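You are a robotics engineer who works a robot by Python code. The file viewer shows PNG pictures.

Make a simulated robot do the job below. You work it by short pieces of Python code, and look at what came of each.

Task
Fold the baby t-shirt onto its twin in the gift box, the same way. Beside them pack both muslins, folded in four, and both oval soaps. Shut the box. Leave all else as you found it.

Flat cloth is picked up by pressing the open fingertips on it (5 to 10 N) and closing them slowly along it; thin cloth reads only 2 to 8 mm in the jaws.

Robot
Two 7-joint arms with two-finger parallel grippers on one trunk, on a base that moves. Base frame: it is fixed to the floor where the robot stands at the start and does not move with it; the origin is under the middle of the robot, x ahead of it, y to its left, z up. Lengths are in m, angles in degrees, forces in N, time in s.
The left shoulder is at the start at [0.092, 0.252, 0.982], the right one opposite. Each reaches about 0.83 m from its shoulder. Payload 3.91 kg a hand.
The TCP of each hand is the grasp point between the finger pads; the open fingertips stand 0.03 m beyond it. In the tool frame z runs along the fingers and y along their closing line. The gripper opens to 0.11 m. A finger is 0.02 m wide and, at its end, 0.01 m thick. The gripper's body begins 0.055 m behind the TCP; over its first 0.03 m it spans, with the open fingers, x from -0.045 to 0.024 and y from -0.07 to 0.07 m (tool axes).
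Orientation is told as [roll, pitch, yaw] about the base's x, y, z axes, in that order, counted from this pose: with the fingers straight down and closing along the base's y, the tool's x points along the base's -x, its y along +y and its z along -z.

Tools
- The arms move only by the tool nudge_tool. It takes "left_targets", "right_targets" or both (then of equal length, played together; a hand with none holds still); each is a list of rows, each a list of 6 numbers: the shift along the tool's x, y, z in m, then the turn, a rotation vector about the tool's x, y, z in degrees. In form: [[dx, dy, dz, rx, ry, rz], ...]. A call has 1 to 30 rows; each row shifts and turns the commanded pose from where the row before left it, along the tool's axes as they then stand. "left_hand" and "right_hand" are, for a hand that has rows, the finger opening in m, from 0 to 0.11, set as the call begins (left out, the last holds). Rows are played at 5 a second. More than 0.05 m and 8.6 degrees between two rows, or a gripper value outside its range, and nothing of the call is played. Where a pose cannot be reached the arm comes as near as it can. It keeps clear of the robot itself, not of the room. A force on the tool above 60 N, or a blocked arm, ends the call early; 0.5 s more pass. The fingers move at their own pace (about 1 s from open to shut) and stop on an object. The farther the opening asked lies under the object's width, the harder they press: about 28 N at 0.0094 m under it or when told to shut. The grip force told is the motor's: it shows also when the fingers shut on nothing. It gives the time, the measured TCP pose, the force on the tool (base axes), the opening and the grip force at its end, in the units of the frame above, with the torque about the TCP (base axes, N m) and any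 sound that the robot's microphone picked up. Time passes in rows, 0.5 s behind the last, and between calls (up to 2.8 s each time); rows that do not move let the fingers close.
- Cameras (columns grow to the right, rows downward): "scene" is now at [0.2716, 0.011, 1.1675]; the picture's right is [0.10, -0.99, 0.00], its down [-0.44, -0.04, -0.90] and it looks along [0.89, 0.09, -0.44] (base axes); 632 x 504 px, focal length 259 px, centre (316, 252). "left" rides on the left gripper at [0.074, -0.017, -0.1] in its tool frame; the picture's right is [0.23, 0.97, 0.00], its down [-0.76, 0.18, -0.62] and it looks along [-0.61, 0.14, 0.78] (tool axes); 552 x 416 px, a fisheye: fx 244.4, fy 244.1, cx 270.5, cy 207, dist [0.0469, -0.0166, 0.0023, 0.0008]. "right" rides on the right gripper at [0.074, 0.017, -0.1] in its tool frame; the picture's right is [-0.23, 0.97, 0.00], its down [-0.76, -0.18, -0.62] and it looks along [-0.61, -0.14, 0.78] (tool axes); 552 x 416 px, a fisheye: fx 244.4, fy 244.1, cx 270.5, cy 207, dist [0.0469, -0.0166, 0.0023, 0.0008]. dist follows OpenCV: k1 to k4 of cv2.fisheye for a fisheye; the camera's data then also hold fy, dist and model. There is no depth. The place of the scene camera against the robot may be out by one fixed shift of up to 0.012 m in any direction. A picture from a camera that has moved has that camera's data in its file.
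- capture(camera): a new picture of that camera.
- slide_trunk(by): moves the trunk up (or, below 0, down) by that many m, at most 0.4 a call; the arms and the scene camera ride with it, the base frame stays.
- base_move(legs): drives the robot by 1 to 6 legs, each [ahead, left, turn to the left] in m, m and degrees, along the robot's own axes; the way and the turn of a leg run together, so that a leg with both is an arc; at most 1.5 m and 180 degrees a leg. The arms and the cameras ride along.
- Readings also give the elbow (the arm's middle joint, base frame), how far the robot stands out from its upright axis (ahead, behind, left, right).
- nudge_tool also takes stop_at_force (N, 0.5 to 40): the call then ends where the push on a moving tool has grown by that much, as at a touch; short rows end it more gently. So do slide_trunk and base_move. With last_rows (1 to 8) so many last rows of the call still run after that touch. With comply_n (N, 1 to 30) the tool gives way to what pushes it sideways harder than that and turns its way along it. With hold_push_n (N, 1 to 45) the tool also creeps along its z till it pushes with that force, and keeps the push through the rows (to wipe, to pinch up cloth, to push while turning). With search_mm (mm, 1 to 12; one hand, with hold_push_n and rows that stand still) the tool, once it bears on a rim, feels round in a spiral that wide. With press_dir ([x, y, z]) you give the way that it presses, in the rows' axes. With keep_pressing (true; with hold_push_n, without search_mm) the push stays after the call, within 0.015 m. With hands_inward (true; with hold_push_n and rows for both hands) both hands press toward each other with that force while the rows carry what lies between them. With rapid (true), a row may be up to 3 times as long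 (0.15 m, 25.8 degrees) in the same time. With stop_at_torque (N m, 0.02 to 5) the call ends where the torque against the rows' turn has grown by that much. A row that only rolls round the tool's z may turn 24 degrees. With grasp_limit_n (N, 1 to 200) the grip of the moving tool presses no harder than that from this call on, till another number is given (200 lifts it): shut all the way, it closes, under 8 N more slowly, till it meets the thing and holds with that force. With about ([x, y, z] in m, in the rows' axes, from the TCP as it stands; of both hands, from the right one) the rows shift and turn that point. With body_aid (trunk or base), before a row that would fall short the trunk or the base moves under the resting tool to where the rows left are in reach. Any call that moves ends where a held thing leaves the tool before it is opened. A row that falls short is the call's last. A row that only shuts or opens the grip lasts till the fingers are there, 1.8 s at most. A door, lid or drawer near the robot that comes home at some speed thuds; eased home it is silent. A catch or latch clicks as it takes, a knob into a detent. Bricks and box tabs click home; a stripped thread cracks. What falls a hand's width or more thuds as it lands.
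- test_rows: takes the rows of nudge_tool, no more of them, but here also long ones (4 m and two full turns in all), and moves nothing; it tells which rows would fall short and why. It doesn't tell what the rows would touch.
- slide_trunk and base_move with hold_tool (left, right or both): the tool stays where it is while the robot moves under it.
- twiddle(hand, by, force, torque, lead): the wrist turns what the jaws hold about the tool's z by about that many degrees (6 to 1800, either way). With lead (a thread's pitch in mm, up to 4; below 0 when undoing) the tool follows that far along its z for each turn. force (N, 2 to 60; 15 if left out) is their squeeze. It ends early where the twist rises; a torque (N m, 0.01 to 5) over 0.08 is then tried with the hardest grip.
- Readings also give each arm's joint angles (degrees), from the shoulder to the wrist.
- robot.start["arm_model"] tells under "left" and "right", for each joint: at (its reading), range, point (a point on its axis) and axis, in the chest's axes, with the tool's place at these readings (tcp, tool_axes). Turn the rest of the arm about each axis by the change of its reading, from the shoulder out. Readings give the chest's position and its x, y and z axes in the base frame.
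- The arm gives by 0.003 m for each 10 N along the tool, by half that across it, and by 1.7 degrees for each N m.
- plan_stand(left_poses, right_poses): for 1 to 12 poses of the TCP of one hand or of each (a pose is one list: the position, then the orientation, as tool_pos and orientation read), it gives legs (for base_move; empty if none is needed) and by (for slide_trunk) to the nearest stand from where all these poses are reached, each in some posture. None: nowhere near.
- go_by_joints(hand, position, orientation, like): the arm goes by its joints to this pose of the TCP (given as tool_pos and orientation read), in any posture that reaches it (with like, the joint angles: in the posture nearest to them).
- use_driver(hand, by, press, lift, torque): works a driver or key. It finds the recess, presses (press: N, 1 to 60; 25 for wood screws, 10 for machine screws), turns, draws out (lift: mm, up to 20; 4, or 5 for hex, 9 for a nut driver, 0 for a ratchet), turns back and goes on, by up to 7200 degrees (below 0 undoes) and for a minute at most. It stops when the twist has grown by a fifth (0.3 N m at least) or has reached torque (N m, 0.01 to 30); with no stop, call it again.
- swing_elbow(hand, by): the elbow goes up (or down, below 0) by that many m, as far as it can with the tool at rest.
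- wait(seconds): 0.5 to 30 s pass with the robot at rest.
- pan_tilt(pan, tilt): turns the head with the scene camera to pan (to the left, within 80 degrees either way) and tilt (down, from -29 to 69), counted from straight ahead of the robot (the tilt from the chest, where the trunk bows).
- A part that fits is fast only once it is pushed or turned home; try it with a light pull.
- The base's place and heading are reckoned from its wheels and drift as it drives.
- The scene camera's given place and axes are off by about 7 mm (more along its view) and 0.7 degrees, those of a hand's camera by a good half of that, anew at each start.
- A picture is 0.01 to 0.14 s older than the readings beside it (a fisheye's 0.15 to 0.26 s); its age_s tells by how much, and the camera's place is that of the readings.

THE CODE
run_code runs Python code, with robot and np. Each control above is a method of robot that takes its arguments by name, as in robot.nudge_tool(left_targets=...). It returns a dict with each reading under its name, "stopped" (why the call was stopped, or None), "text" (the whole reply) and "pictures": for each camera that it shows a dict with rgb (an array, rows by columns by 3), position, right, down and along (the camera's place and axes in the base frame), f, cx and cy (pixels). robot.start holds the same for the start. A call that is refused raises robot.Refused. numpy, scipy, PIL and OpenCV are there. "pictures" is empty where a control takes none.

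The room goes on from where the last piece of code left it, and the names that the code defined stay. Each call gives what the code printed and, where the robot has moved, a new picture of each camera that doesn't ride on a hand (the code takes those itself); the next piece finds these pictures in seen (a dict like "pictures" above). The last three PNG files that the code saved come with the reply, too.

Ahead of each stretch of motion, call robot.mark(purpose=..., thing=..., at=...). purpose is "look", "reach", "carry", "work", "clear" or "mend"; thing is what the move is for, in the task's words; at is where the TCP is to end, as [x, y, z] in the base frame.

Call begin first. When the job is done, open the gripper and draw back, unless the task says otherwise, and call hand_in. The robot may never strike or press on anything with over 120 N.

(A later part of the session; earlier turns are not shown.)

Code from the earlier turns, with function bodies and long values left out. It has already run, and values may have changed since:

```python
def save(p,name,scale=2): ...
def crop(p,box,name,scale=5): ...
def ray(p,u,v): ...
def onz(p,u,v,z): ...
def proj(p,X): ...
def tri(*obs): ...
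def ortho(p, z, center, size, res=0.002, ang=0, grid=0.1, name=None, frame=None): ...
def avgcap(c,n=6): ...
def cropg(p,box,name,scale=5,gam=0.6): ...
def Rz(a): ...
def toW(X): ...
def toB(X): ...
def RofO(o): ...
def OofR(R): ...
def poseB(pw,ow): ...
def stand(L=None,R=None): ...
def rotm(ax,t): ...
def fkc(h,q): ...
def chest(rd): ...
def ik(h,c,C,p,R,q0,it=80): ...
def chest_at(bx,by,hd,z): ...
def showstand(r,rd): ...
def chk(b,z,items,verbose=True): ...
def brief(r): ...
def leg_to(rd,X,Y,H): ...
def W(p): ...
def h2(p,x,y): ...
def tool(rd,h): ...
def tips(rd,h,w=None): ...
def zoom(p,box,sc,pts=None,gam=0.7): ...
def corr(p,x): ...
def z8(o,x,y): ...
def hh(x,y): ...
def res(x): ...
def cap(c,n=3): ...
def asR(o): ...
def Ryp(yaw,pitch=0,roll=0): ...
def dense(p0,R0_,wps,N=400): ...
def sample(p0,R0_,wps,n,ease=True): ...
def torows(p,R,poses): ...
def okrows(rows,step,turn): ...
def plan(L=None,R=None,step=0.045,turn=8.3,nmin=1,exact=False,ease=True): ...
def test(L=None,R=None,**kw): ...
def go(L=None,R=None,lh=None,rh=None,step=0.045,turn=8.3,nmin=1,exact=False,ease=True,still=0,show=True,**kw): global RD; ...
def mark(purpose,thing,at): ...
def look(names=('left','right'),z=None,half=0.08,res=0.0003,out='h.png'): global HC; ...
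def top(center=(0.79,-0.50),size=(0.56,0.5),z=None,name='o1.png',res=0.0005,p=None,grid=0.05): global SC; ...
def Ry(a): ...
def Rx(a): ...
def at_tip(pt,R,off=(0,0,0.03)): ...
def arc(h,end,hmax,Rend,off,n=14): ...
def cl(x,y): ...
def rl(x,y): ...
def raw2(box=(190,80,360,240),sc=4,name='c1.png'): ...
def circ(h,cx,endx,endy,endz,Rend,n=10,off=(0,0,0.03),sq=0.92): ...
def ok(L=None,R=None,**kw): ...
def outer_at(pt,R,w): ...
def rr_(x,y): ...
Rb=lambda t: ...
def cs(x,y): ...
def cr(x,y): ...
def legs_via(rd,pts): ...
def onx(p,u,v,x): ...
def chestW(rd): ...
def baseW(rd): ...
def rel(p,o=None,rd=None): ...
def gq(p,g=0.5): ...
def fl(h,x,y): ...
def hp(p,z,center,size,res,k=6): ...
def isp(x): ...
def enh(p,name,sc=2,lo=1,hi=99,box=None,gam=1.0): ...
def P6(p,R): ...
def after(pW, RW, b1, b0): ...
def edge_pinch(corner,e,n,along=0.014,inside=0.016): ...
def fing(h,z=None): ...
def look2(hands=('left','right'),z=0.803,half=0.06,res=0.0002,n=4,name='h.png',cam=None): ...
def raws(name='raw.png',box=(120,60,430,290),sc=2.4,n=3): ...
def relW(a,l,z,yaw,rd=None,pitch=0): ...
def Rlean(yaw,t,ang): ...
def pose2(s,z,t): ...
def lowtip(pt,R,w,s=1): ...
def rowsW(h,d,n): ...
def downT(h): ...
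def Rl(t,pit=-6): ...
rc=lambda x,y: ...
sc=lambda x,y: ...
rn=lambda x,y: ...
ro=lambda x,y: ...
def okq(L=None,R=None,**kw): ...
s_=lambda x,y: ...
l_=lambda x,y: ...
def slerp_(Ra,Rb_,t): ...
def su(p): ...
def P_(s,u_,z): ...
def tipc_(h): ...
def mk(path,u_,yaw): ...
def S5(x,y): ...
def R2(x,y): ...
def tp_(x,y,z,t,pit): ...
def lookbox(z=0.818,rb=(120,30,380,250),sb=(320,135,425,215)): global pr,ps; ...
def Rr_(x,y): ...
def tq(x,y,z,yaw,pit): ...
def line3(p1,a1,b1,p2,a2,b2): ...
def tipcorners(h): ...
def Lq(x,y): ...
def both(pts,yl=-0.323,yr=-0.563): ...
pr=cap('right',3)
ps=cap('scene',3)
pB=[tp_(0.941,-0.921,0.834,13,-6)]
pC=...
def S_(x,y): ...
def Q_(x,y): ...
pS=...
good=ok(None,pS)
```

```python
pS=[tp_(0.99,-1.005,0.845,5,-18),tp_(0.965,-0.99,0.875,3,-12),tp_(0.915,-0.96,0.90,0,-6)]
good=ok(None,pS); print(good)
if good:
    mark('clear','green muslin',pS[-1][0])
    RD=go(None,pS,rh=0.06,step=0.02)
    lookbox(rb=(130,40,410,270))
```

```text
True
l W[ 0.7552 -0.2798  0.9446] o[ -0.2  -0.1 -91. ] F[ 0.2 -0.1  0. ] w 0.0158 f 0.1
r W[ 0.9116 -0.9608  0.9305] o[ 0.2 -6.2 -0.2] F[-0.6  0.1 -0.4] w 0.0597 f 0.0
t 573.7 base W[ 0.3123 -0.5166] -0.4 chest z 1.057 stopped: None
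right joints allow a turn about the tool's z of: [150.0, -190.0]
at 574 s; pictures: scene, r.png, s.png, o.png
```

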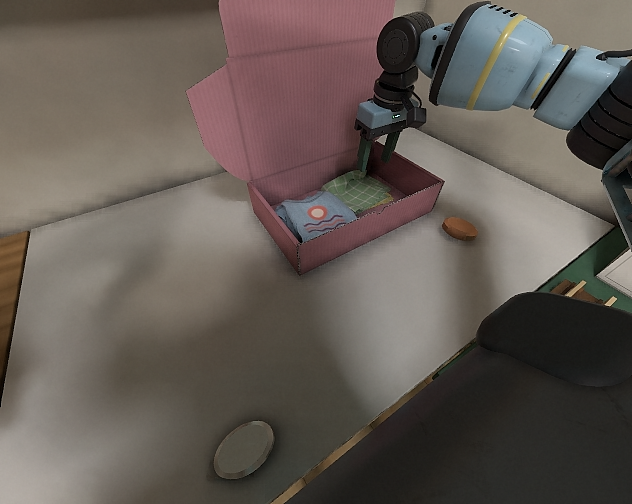

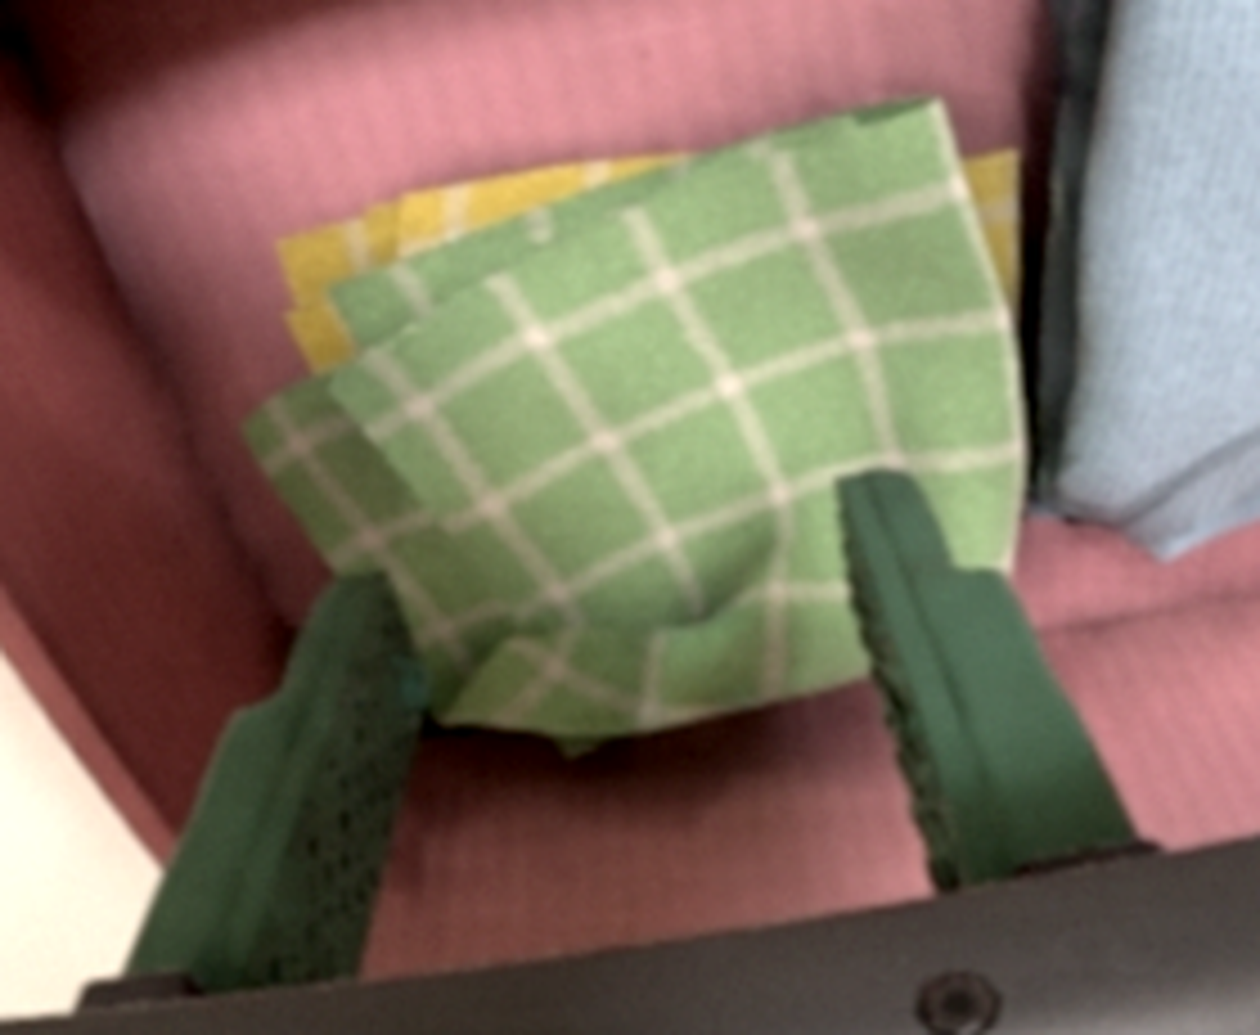

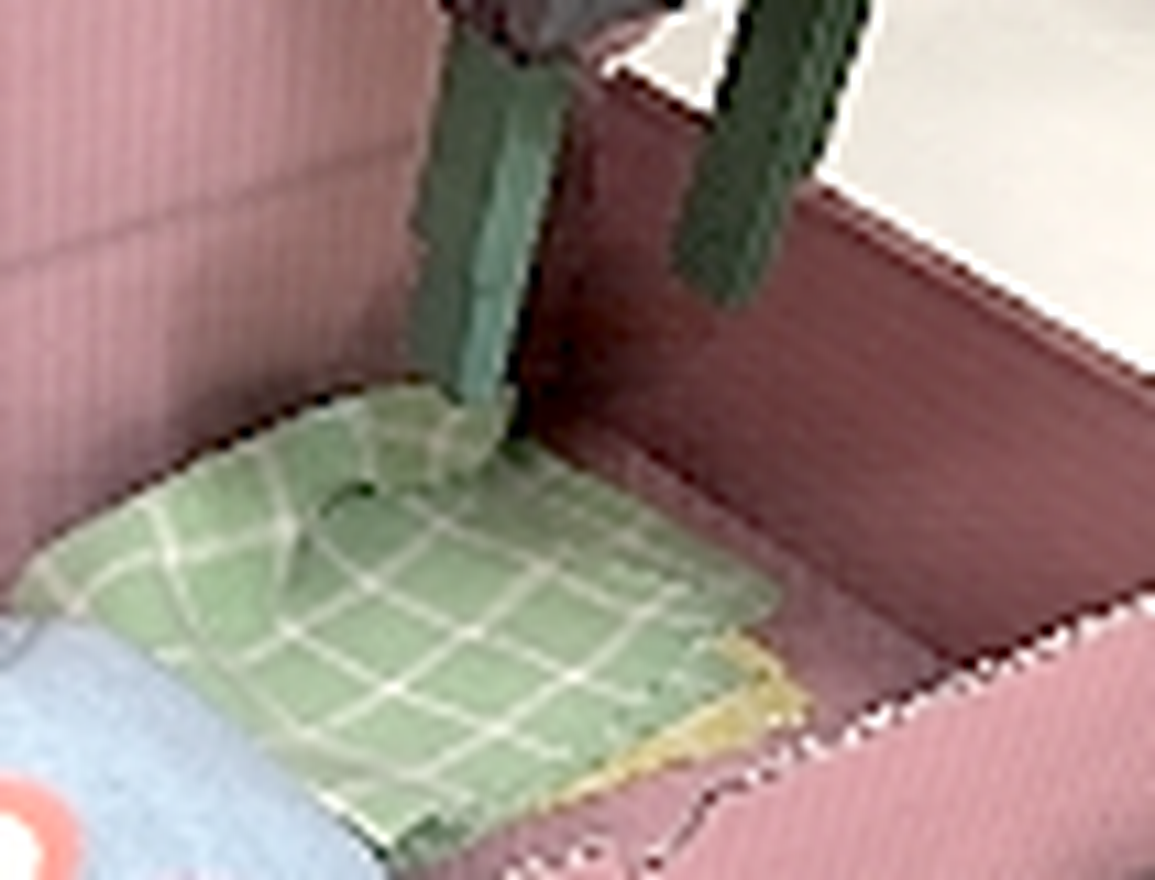

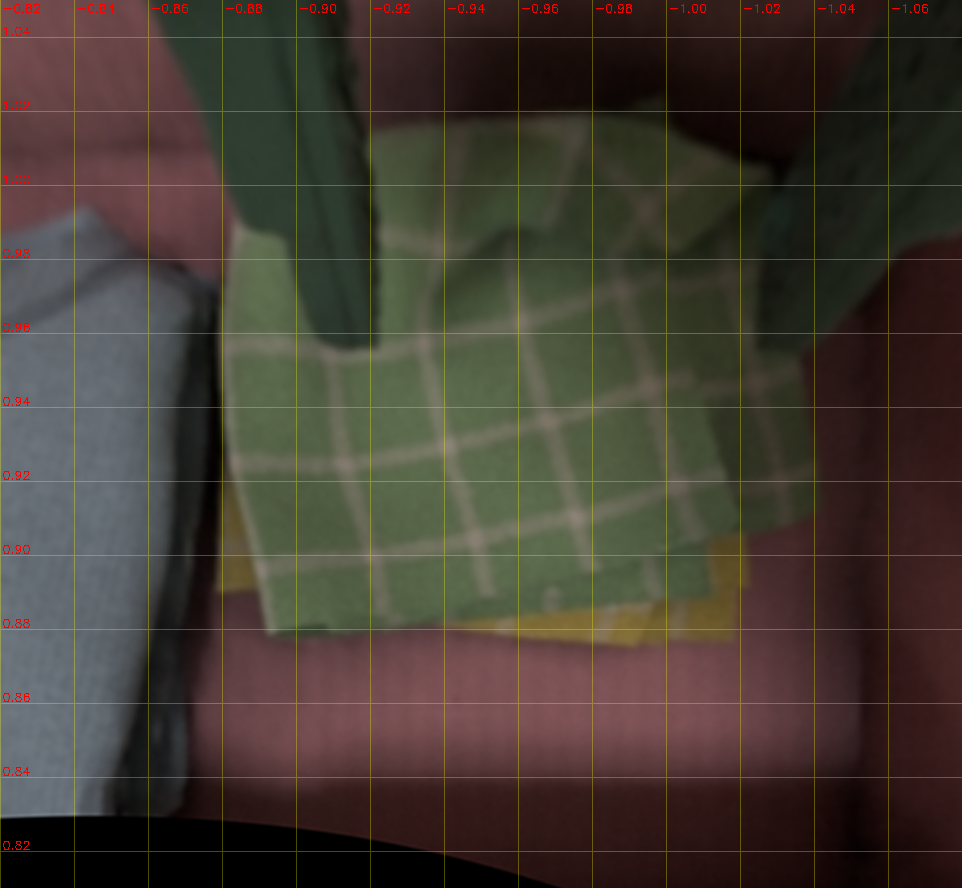

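```python
pS=[tp_(0.918,-1.02,0.905,0,-3),tp_(0.924,-1.056,0.90,0,-1),tp_(0.925,-1.057,0.86,0,0),tp_(0.925,-1.057,0.822,0,0)]
good=ok(None,pS+[tp_(0.925,-1.057,0.806,0,0),tp_(0.90,-1.054,0.806,0,0)]); print(good)
if good:
    mark('mend','green muslin',pS[-1][0])
    RD=go(None,pS[:2],rh=0.042,step=0.025)
    pr=cap('right',4); enh(pr,'r.png',sc=2.2,gam=0.8)
    o=ortho(pr,0.886,(0.92,-1.04),(0.16,0.24),res=0.00025,grid=0.01,name='o.png')
```

```text
True
l W[ 0.7552 -0.28    0.9446] o[ -0.2  -0.1 -91. ] F[ 0.1 -0.1  0.1] w 0.0158 f 0.0
r W[ 0.923  -1.0554  0.9299] o[-0.  -0.9  0.3] F[-0.2  0.8 -0.5] w 0.0416 f 0.0
t 575.0 base W[ 0.3123 -0.5166] -0.4 chest z 1.054 stopped: None
right joints allow a turn about the tool's z of: [170.0, -160.0]
at 575 s; pictures: scene, r.png, o.png
```

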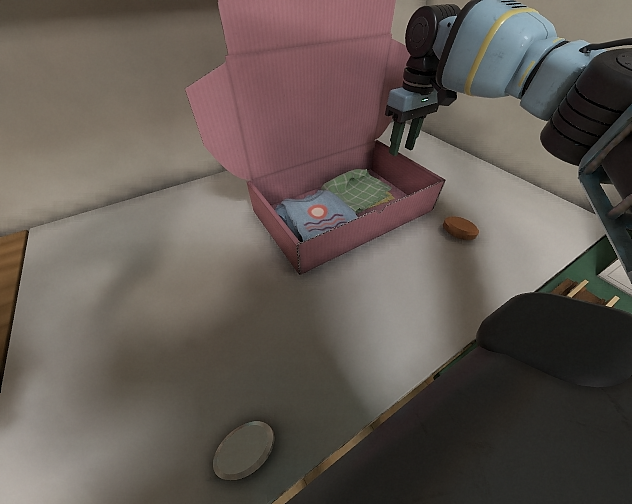

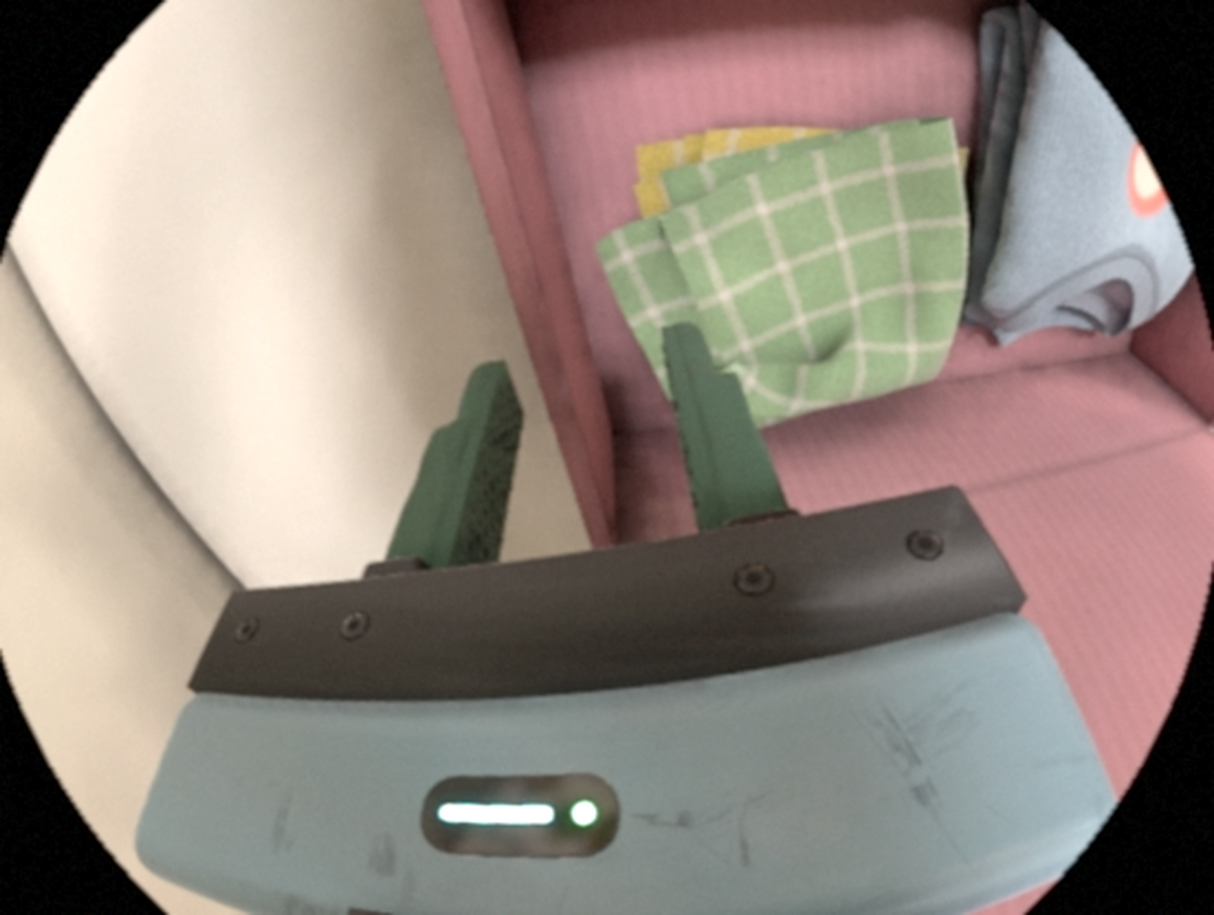

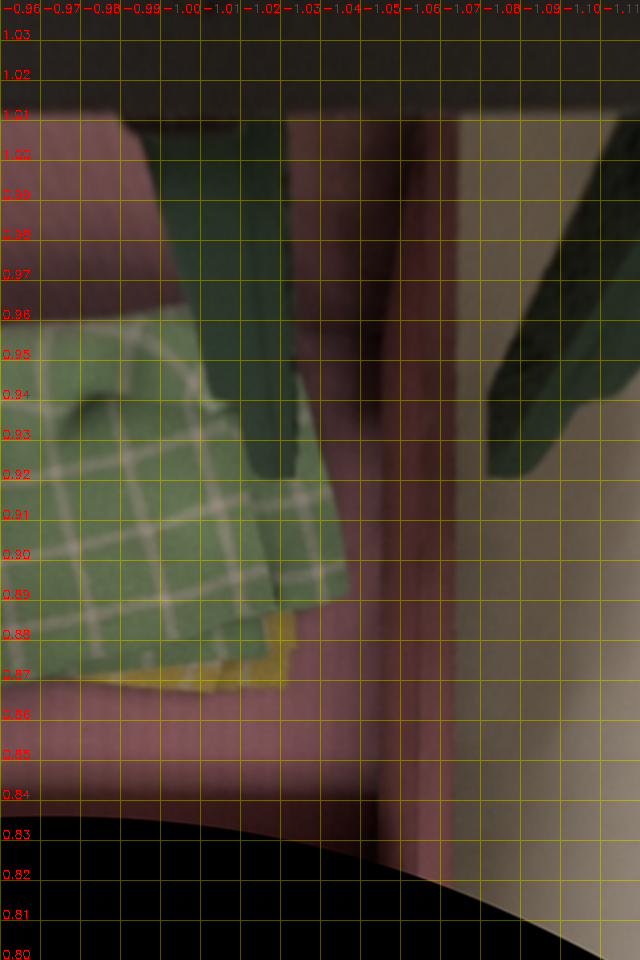

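```python
ps=cap('scene',4)
o=ortho(ps,0.886,(0.92,-0.9),(0.5,0.3),res=0.0004,grid=0.02,name='o.png')
o=ortho(pr,0.808,(0.92,-1.0),(0.2,0.24),res=0.00025,grid=0.02,name='o2.png')
print(pr['position'])
```

```text
[ 0.8495 -1.038   1.0287]
at 575 s; pictures: o.png, o2.png
```

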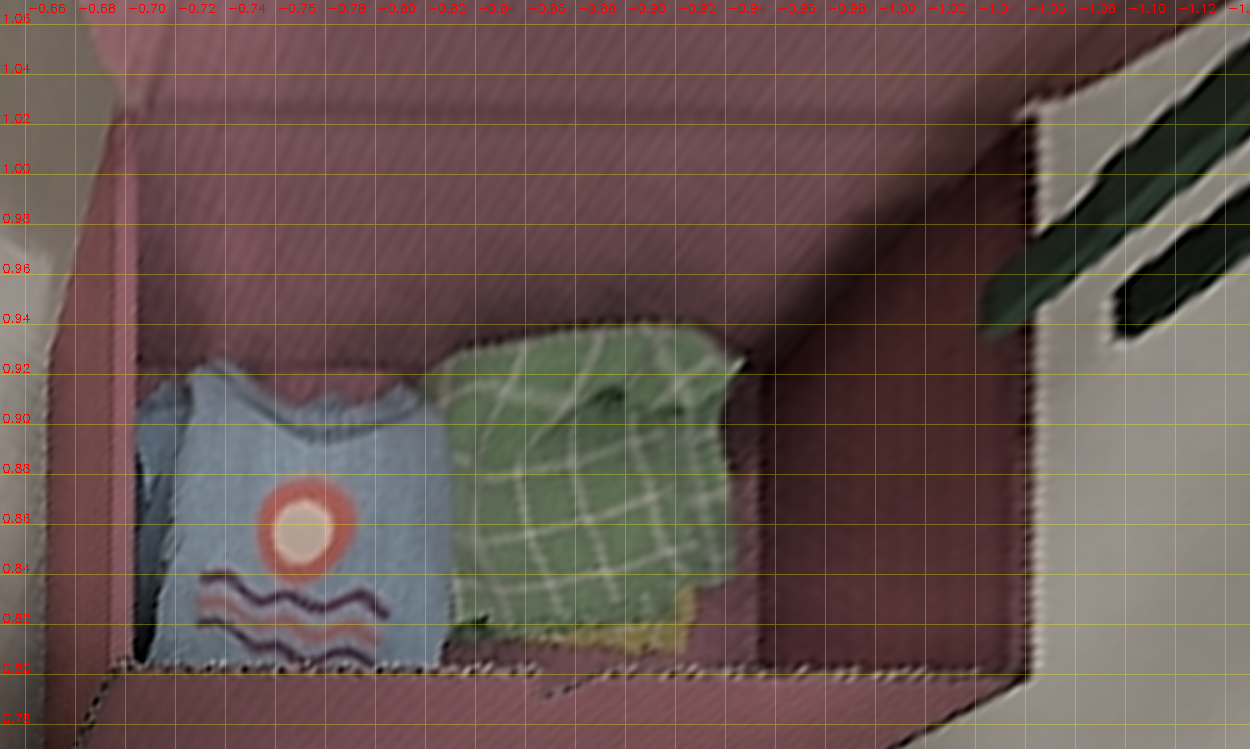

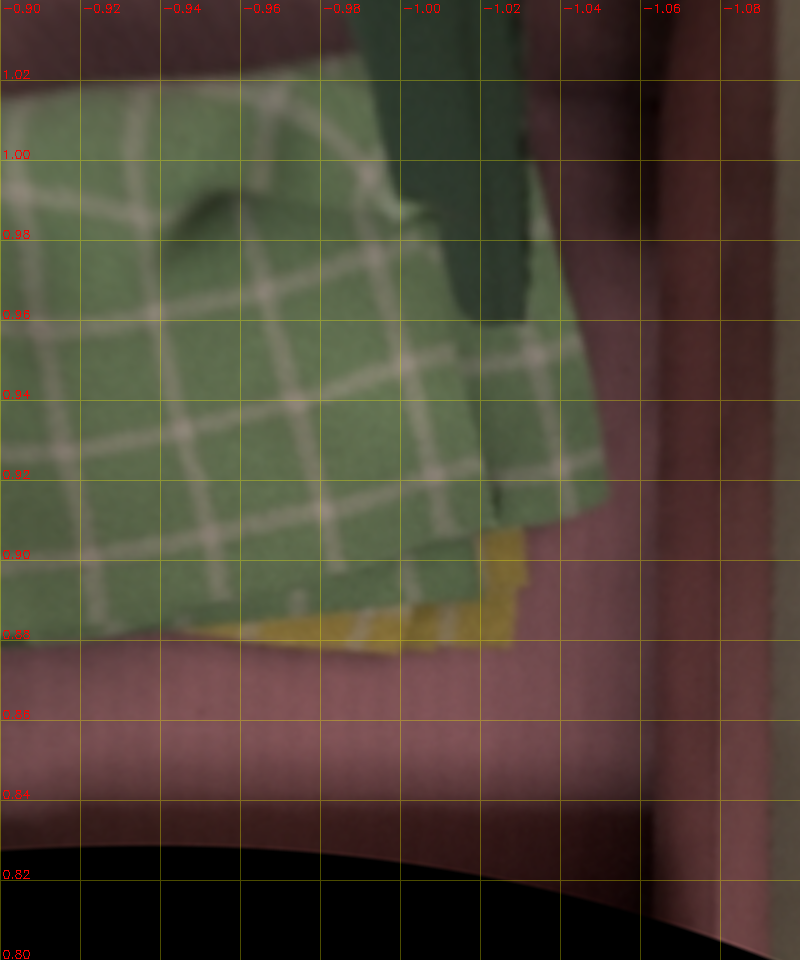

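```python
pS=[tp_(0.928,-1.067,0.893,0,0),tp_(0.93,-1.068,0.86,0,0),tp_(0.93,-1.068,0.824,0,0)]
good=ok(None,pS+[tp_(0.93,-1.068,0.806,0,0),tp_(0.905,-1.065,0.806,0,0)]); print(good)
if good:
    mark('mend','green muslin',np.array([0.93,-1.068,0.837]))
    RD=go(None,pS,rh=0.045,step=0.02,show=False)
    RD=robot.nudge_tool(right_targets=[[0,0,0.003,0,0,0]]*8,stop_at_force=1.5); brief(RD)
    pr=cap('right',4); enh(pr,'r.png',sc=2.2,gam=0.8)
    ps=cap('scene',4); enh(ps,'s.png',sc=8,box=(330,100,470,220),gam=0.7)
```

```text
True
l W[ 0.755  -0.2798  0.9446] o[ -0.2  -0.1 -91. ] F[0.1 0.1 0. ] w 0.0158 f 0.0
r W[ 0.9303 -1.0679  0.8353] o[-0.3  0.2 -0.1] F[-0.5  0.4  0.2] w 0.0446 f 0.0
t 578.7 base W[ 0.3123 -0.5166] -0.4 chest z 1.055 stopped: stopped in row 8 (right hand): the force on the tool changed by as much as was asked; the commanded pose now lies on the row's line, as far along as the tool got
right joints allow a turn about the tool's z of: [180.0, -160.0]
stopped in row 8 (right hand): the force on the tool changed by as much as was asked; the commanded pose now lies on the row's line, as far along as the tool got
at 579 s; pictures: scene, r.png, s.png
```

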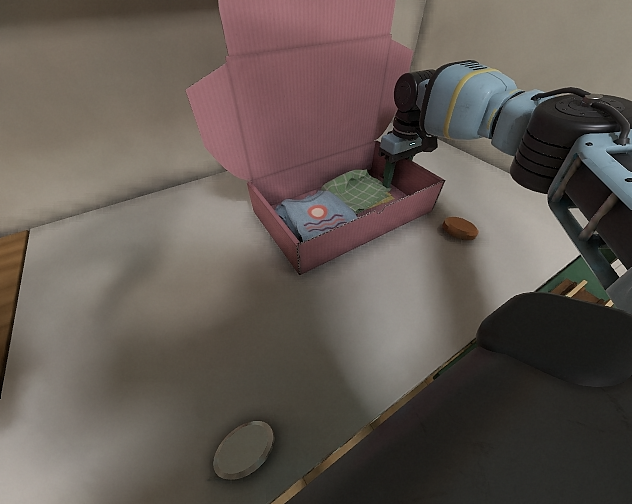

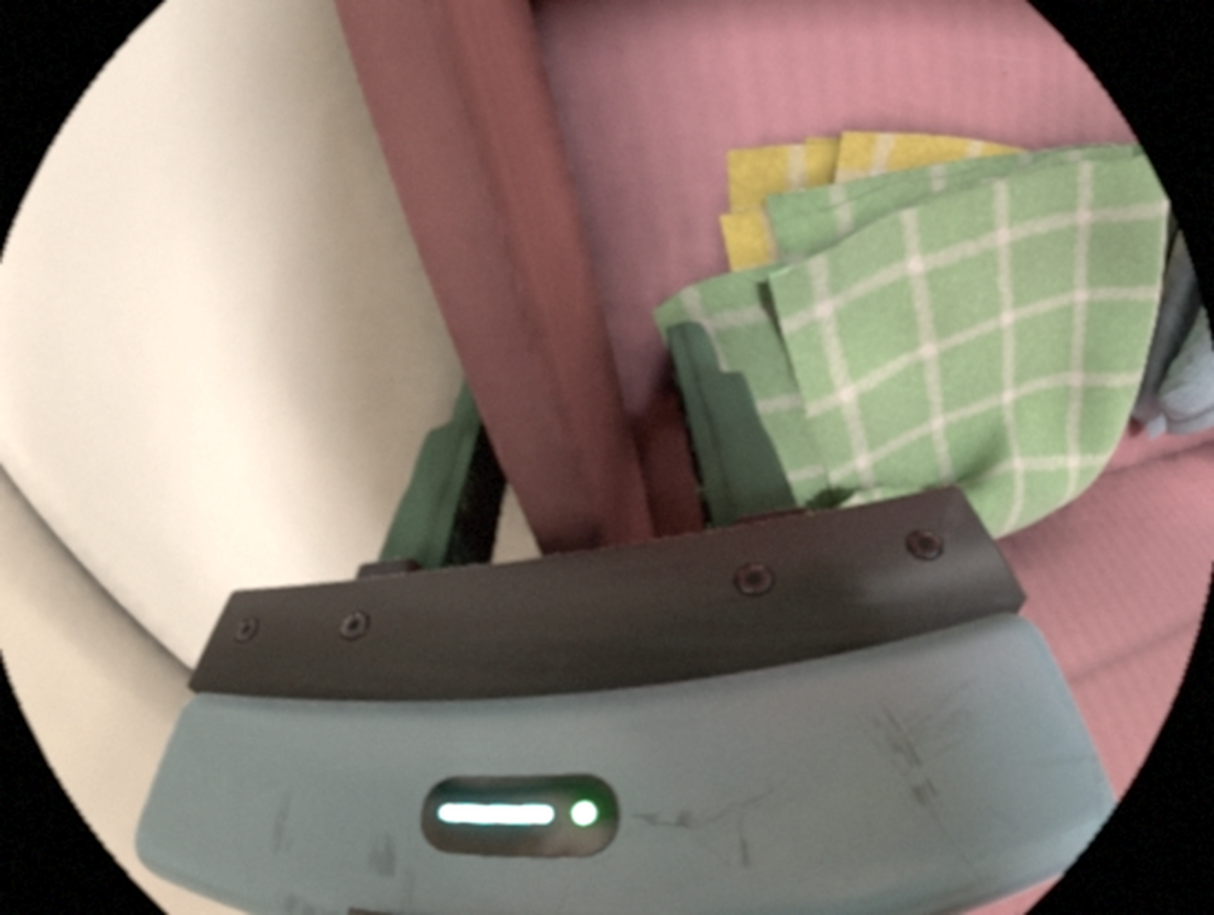

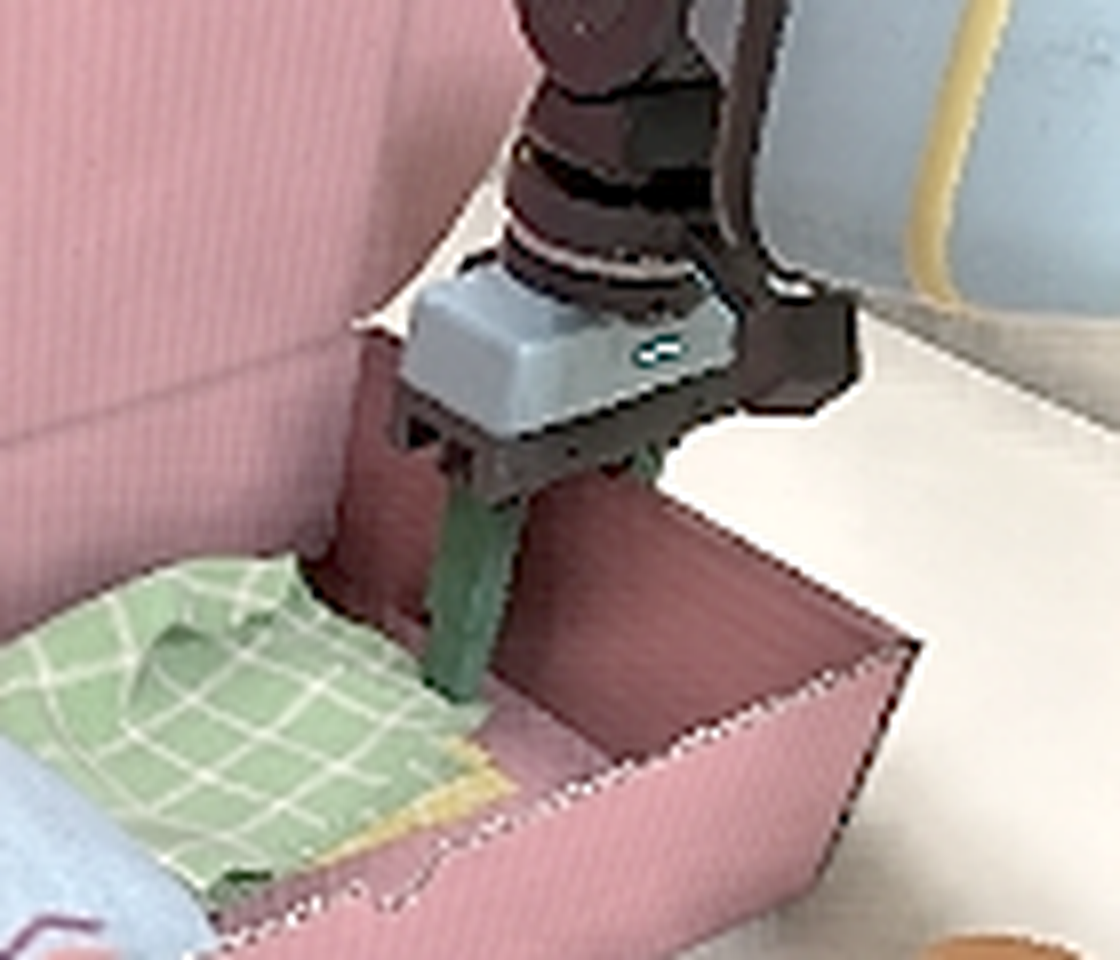

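```python
mark('mend','green muslin',np.array([0.906,-1.066,0.835]))
RD=robot.nudge_tool(right_targets=[[0,0,0.0005,0,0,0]]+[[0.004,0.0004,0,0,0,0]]*6,hold_push_n=2); brief(RD)
pr=cap('right',4); enh(pr,'r0.png',sc=2.2,gam=0.8)
```

```text
l W[ 0.755  -0.2797  0.9446] o[ -0.2  -0.1 -91. ] F[0.  0.2 0.1] w 0.0158 f 0.1
r W[ 0.9064 -1.0661  0.8348] o[-0.3 -0.  -0.2] F[0.4 0.7 1.8] w 0.0448 f 0.1
t 580.5 base W[ 0.3123 -0.5166] -0.4 chest z 1.055 stopped: None
right joints allow a turn about the tool's z of: [170.0, -170.0]
at 581 s; pictures: scene, r0.png
```

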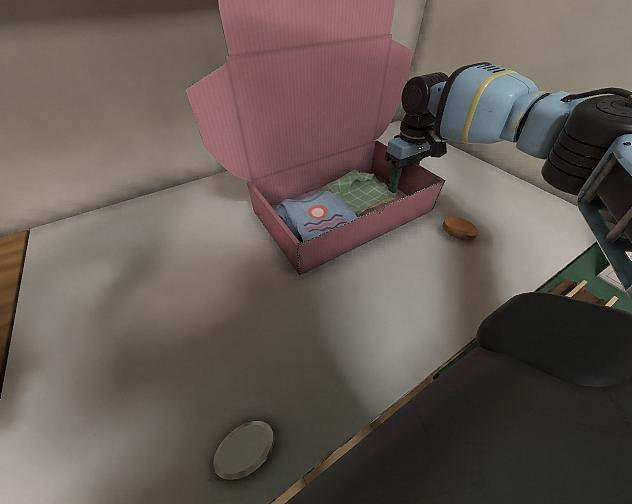

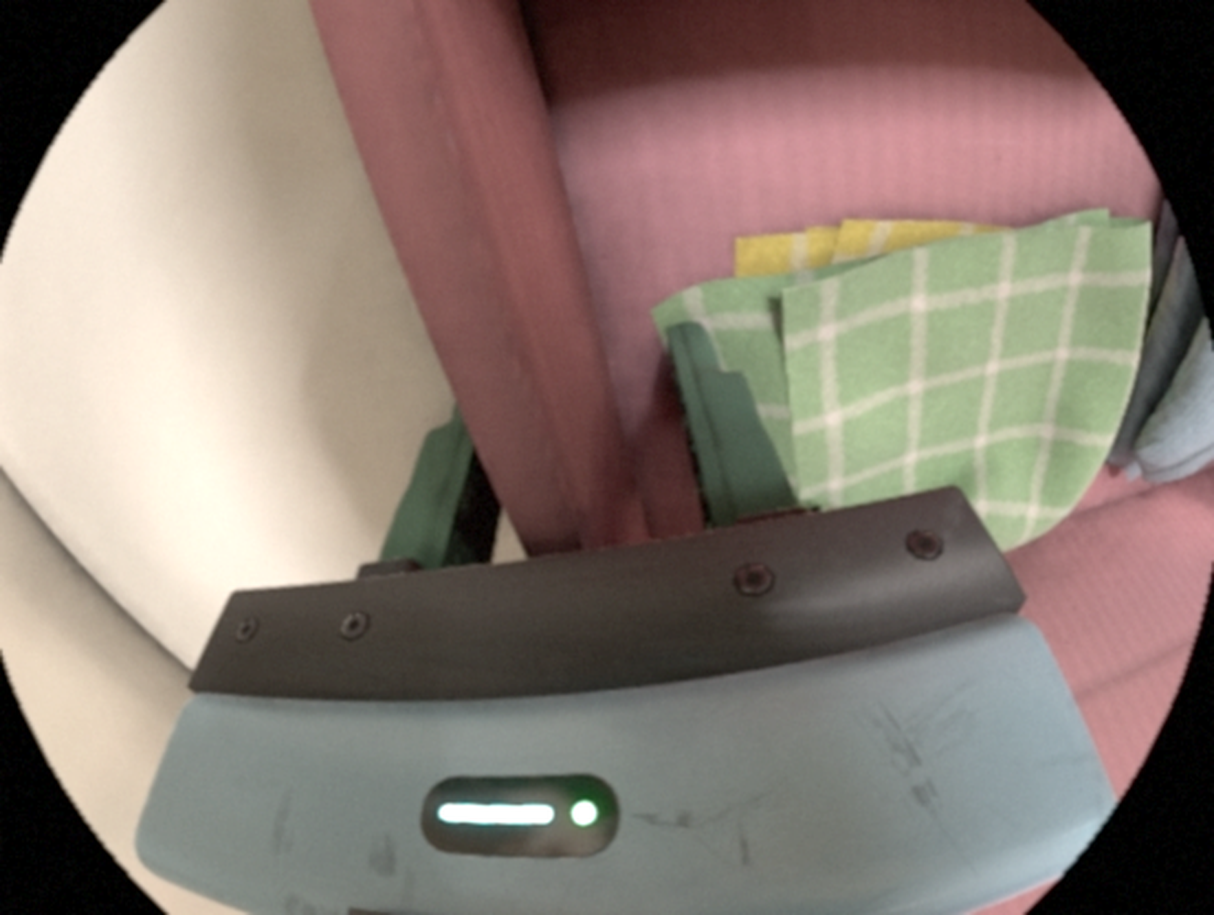

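```python
RD=robot.nudge_tool(right_targets=[[0]*6]*2,right_hand=0.064); 
pS=[tp_(0.906,-1.066,0.85,0,0),tp_(0.90,-1.064,0.90,0,0),tp_(0.875,-1.04,0.925,0,0)]
good=ok(None,pS); print(good)
if good:
    mark('clear','green muslin',pS[-1][0])
    RD=go(None,pS,step=0.025)
    pr=cap('right',4); enh(pr,'r.png',sc=2.2,gam=0.8)
    ps=cap('scene',4); enh(ps,'s.png',sc=11,box=(310,140,415,220),gam=0.7)
    o=ortho(pr,0.812,(0.92,-0.96),(0.26,0.26),res=0.00027,grid=0.02,name='o.png')
```

```text
True
l W[ 0.7552 -0.2798  0.9447] o[ -0.2  -0.1 -91. ] F[ 0.  -0.1 -0.1] w 0.0158 f 0.0
r W[ 0.8758 -1.0394  0.9543] o[0.  0.2 0.1] F[-0.2  0.3 -0.4] w 0.0638 f 0.1
t 583.4 base W[ 0.3123 -0.5166] -0.4 chest z 1.055 stopped: None
right joints allow a turn about the tool's z of: [160.0, -170.0]
at 583 s; pictures: scene, r.png, s.png, o.png
```

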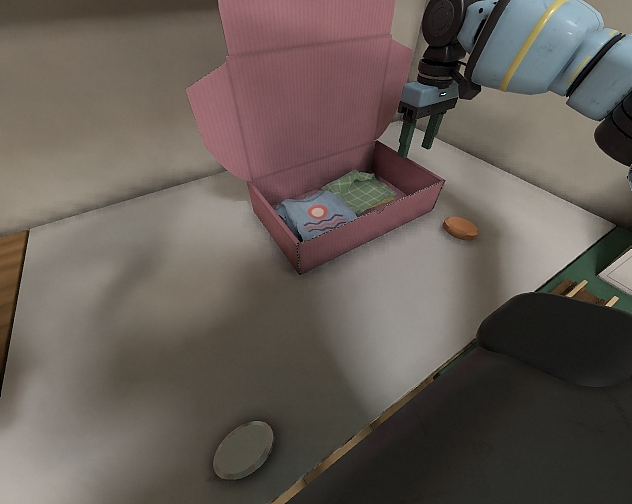

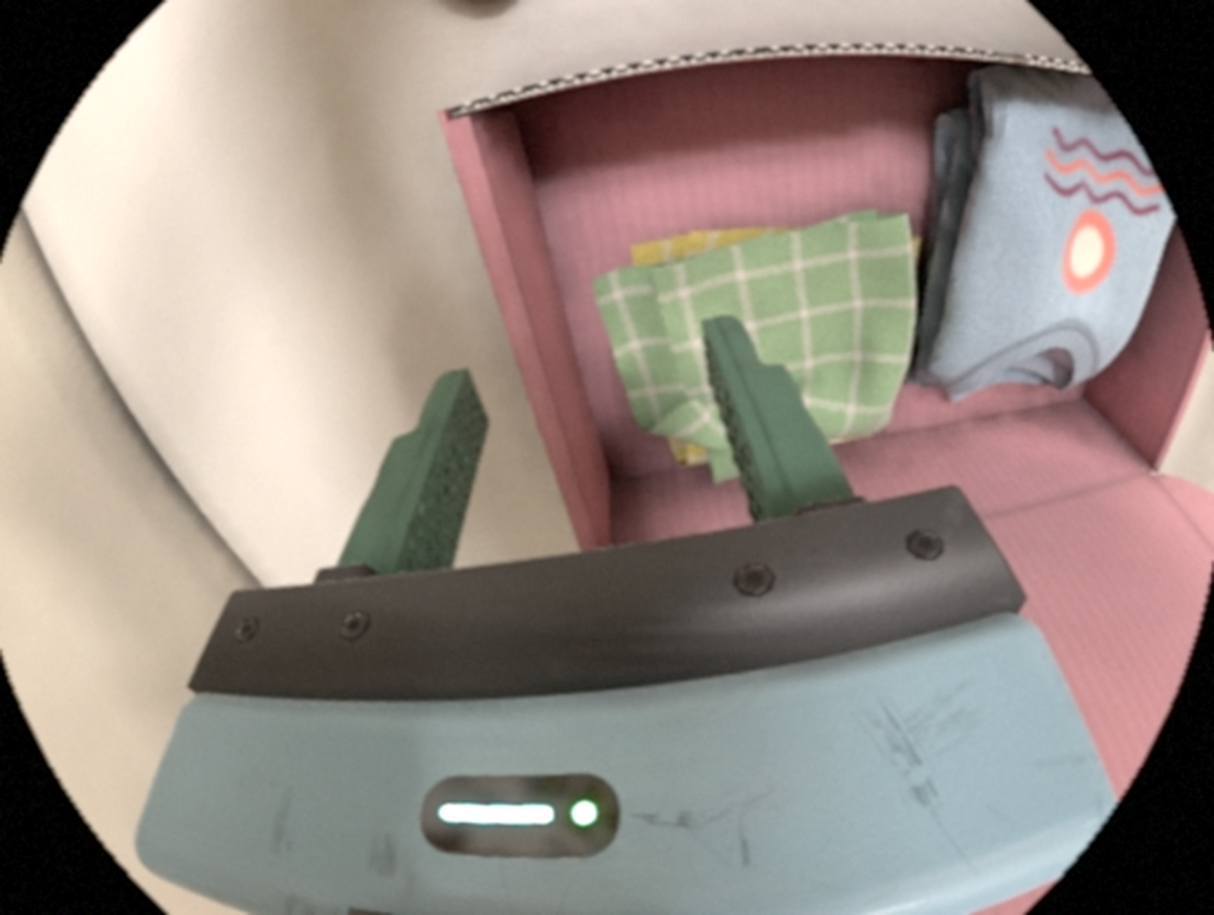

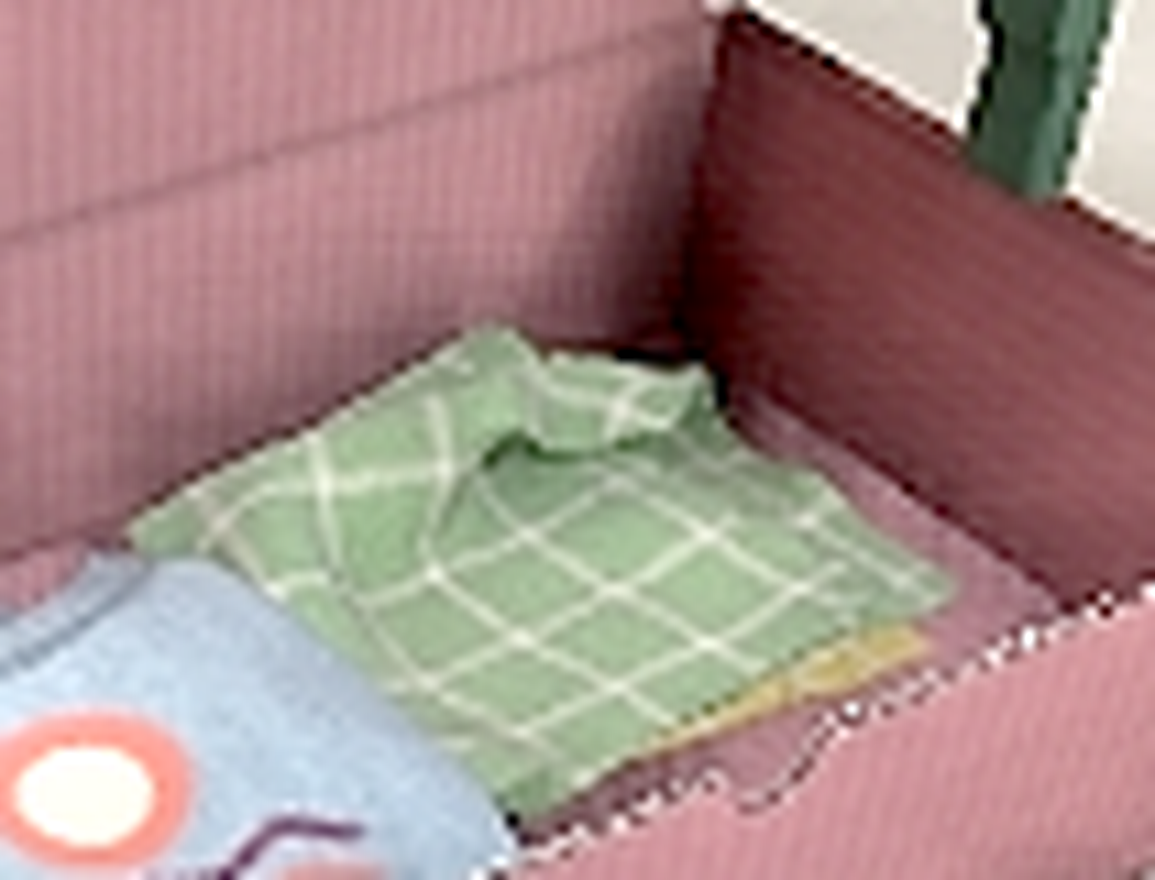

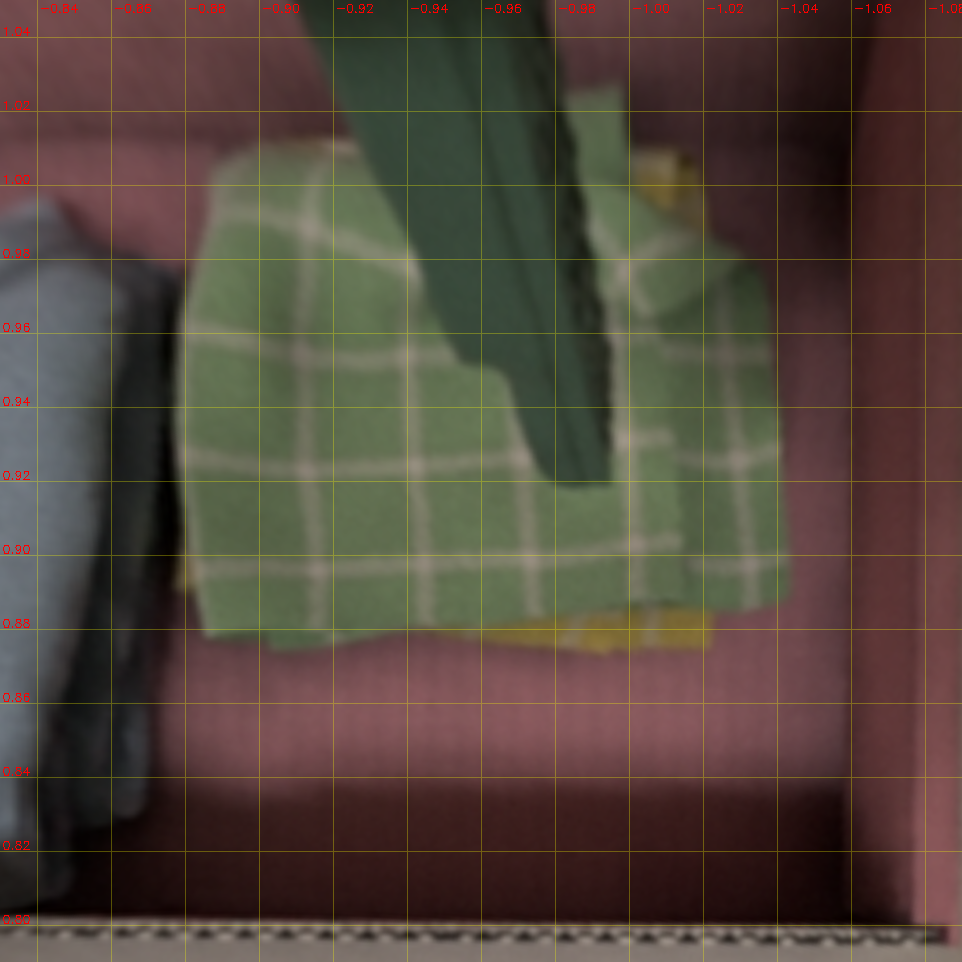

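```python
o=ortho(ps,0.828,(0.72,-1.04),(0.16,0.14),res=0.0002,grid=0.02,name='o.png')
pS=[tp_(0.80,-1.045,0.925,0,0),tp_(0.735,-1.048,0.895,0,0)]
good=ok(None,pS+[tp_(0.715,-1.05,0.808,0,0)]); print(good)
if good:
    mark('reach','orange soap',np.array([0.715,-1.05,0.84]))
    RD=go(None,pS,rh=0.08,step=0.035)
    look2(('right',),z=0.828,half=0.08,res=0.0002)
    pr=cap('right',3); enh(pr,'r.png',sc=2,gam=0.8)
    print(toW(np.array(RD['right_elbow'])))
```

```text
True
l W[ 0.7552 -0.2798  0.9446] o[ -0.2  -0.1 -91. ] F[ 0.  -0.3 -0.1] w 0.0158 f 0.2
r W[ 0.7341 -1.0479  0.9248] o[-0.1  0.   0.2] F[-0.1  0.5 -0.4] w 0.0798 f 0.0
t 585.1 base W[ 0.3123 -0.5166] -0.4 chest z 1.055 stopped: None
right joints allow a turn about the tool's z of: [150.0, -180.0]
[ 0.4355 -1.0983  1.055 ]
at 585 s; pictures: scene, o.png, h.png, r.png
```

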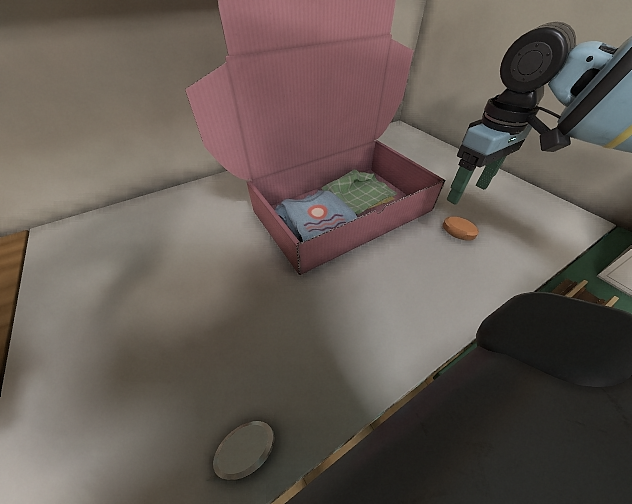

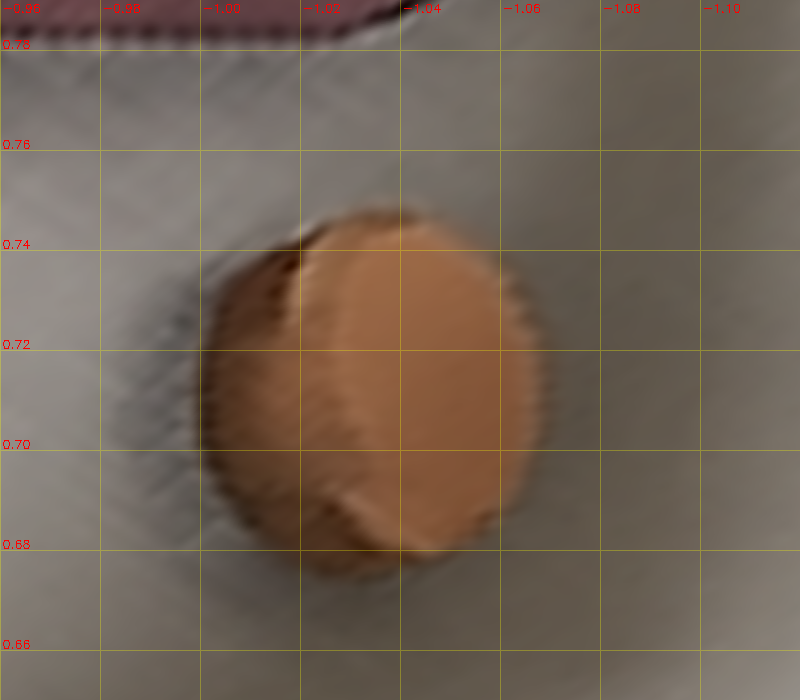

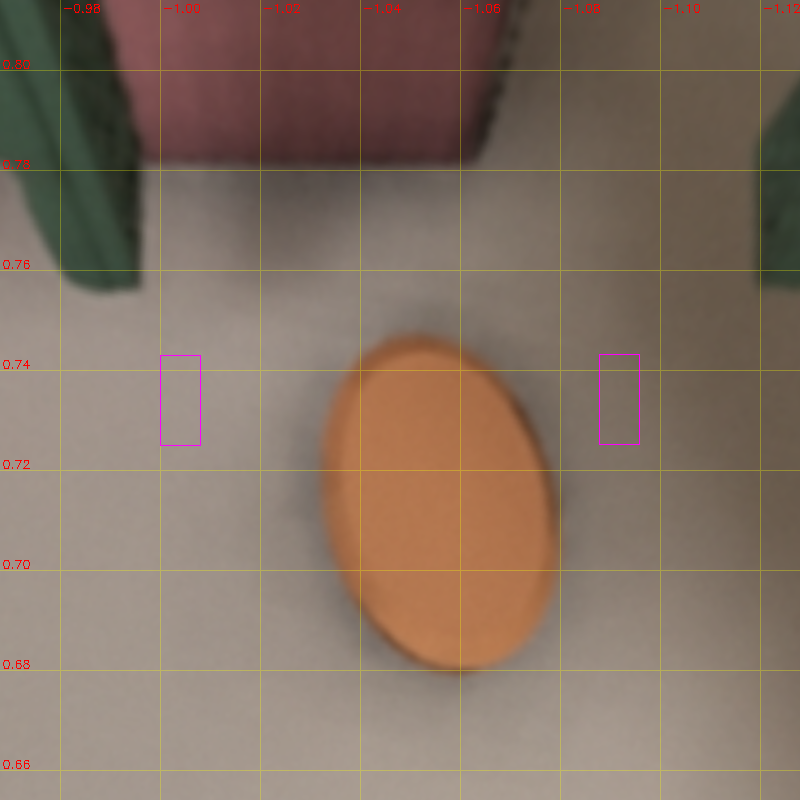

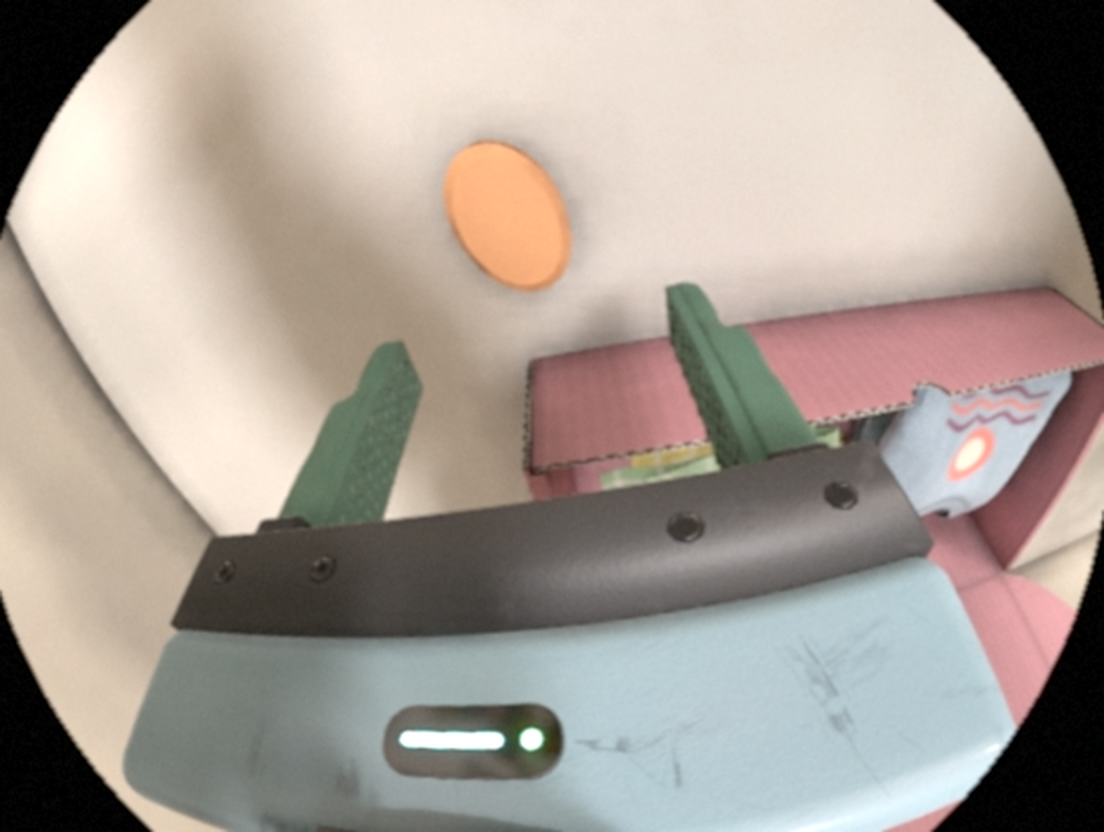

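```python
pS=[tq(0.718,-1.056,0.855,11,0),tq(0.715,-1.057,0.808,13,0)]
good=ok(None,pS); print(good)
if good:
    mark('reach','orange soap',pS[-1][0])
    RD=go(None,pS,rh=0.066,step=0.022,show=False)
    RD=robot.nudge_tool(right_targets=[[0]*6]*3,right_hand=0.03,grasp_limit_n=15); brief(RD)
    pr=cap('right',3); enh(pr,'r.png',sc=2,gam=0.8)
```

```text
True
l W[ 0.7552 -0.2798  0.9446] o[ -0.2  -0.1 -91. ] F[ 0.1 -0.1 -0.1] w 0.0158 f 0.0
r W[ 0.7151 -1.0568  0.8382] o[ 0.2 -0.1 12.6] F[-0.1  1.1 -0.7] w 0.0469 f 12.8
t 588.2 base W[ 0.3123 -0.5166] -0.4 chest z 1.055 stopped: None
right joints allow a turn about the tool's z of: [170.0, -170.0]
at 588 s; pictures: scene, r.png
```

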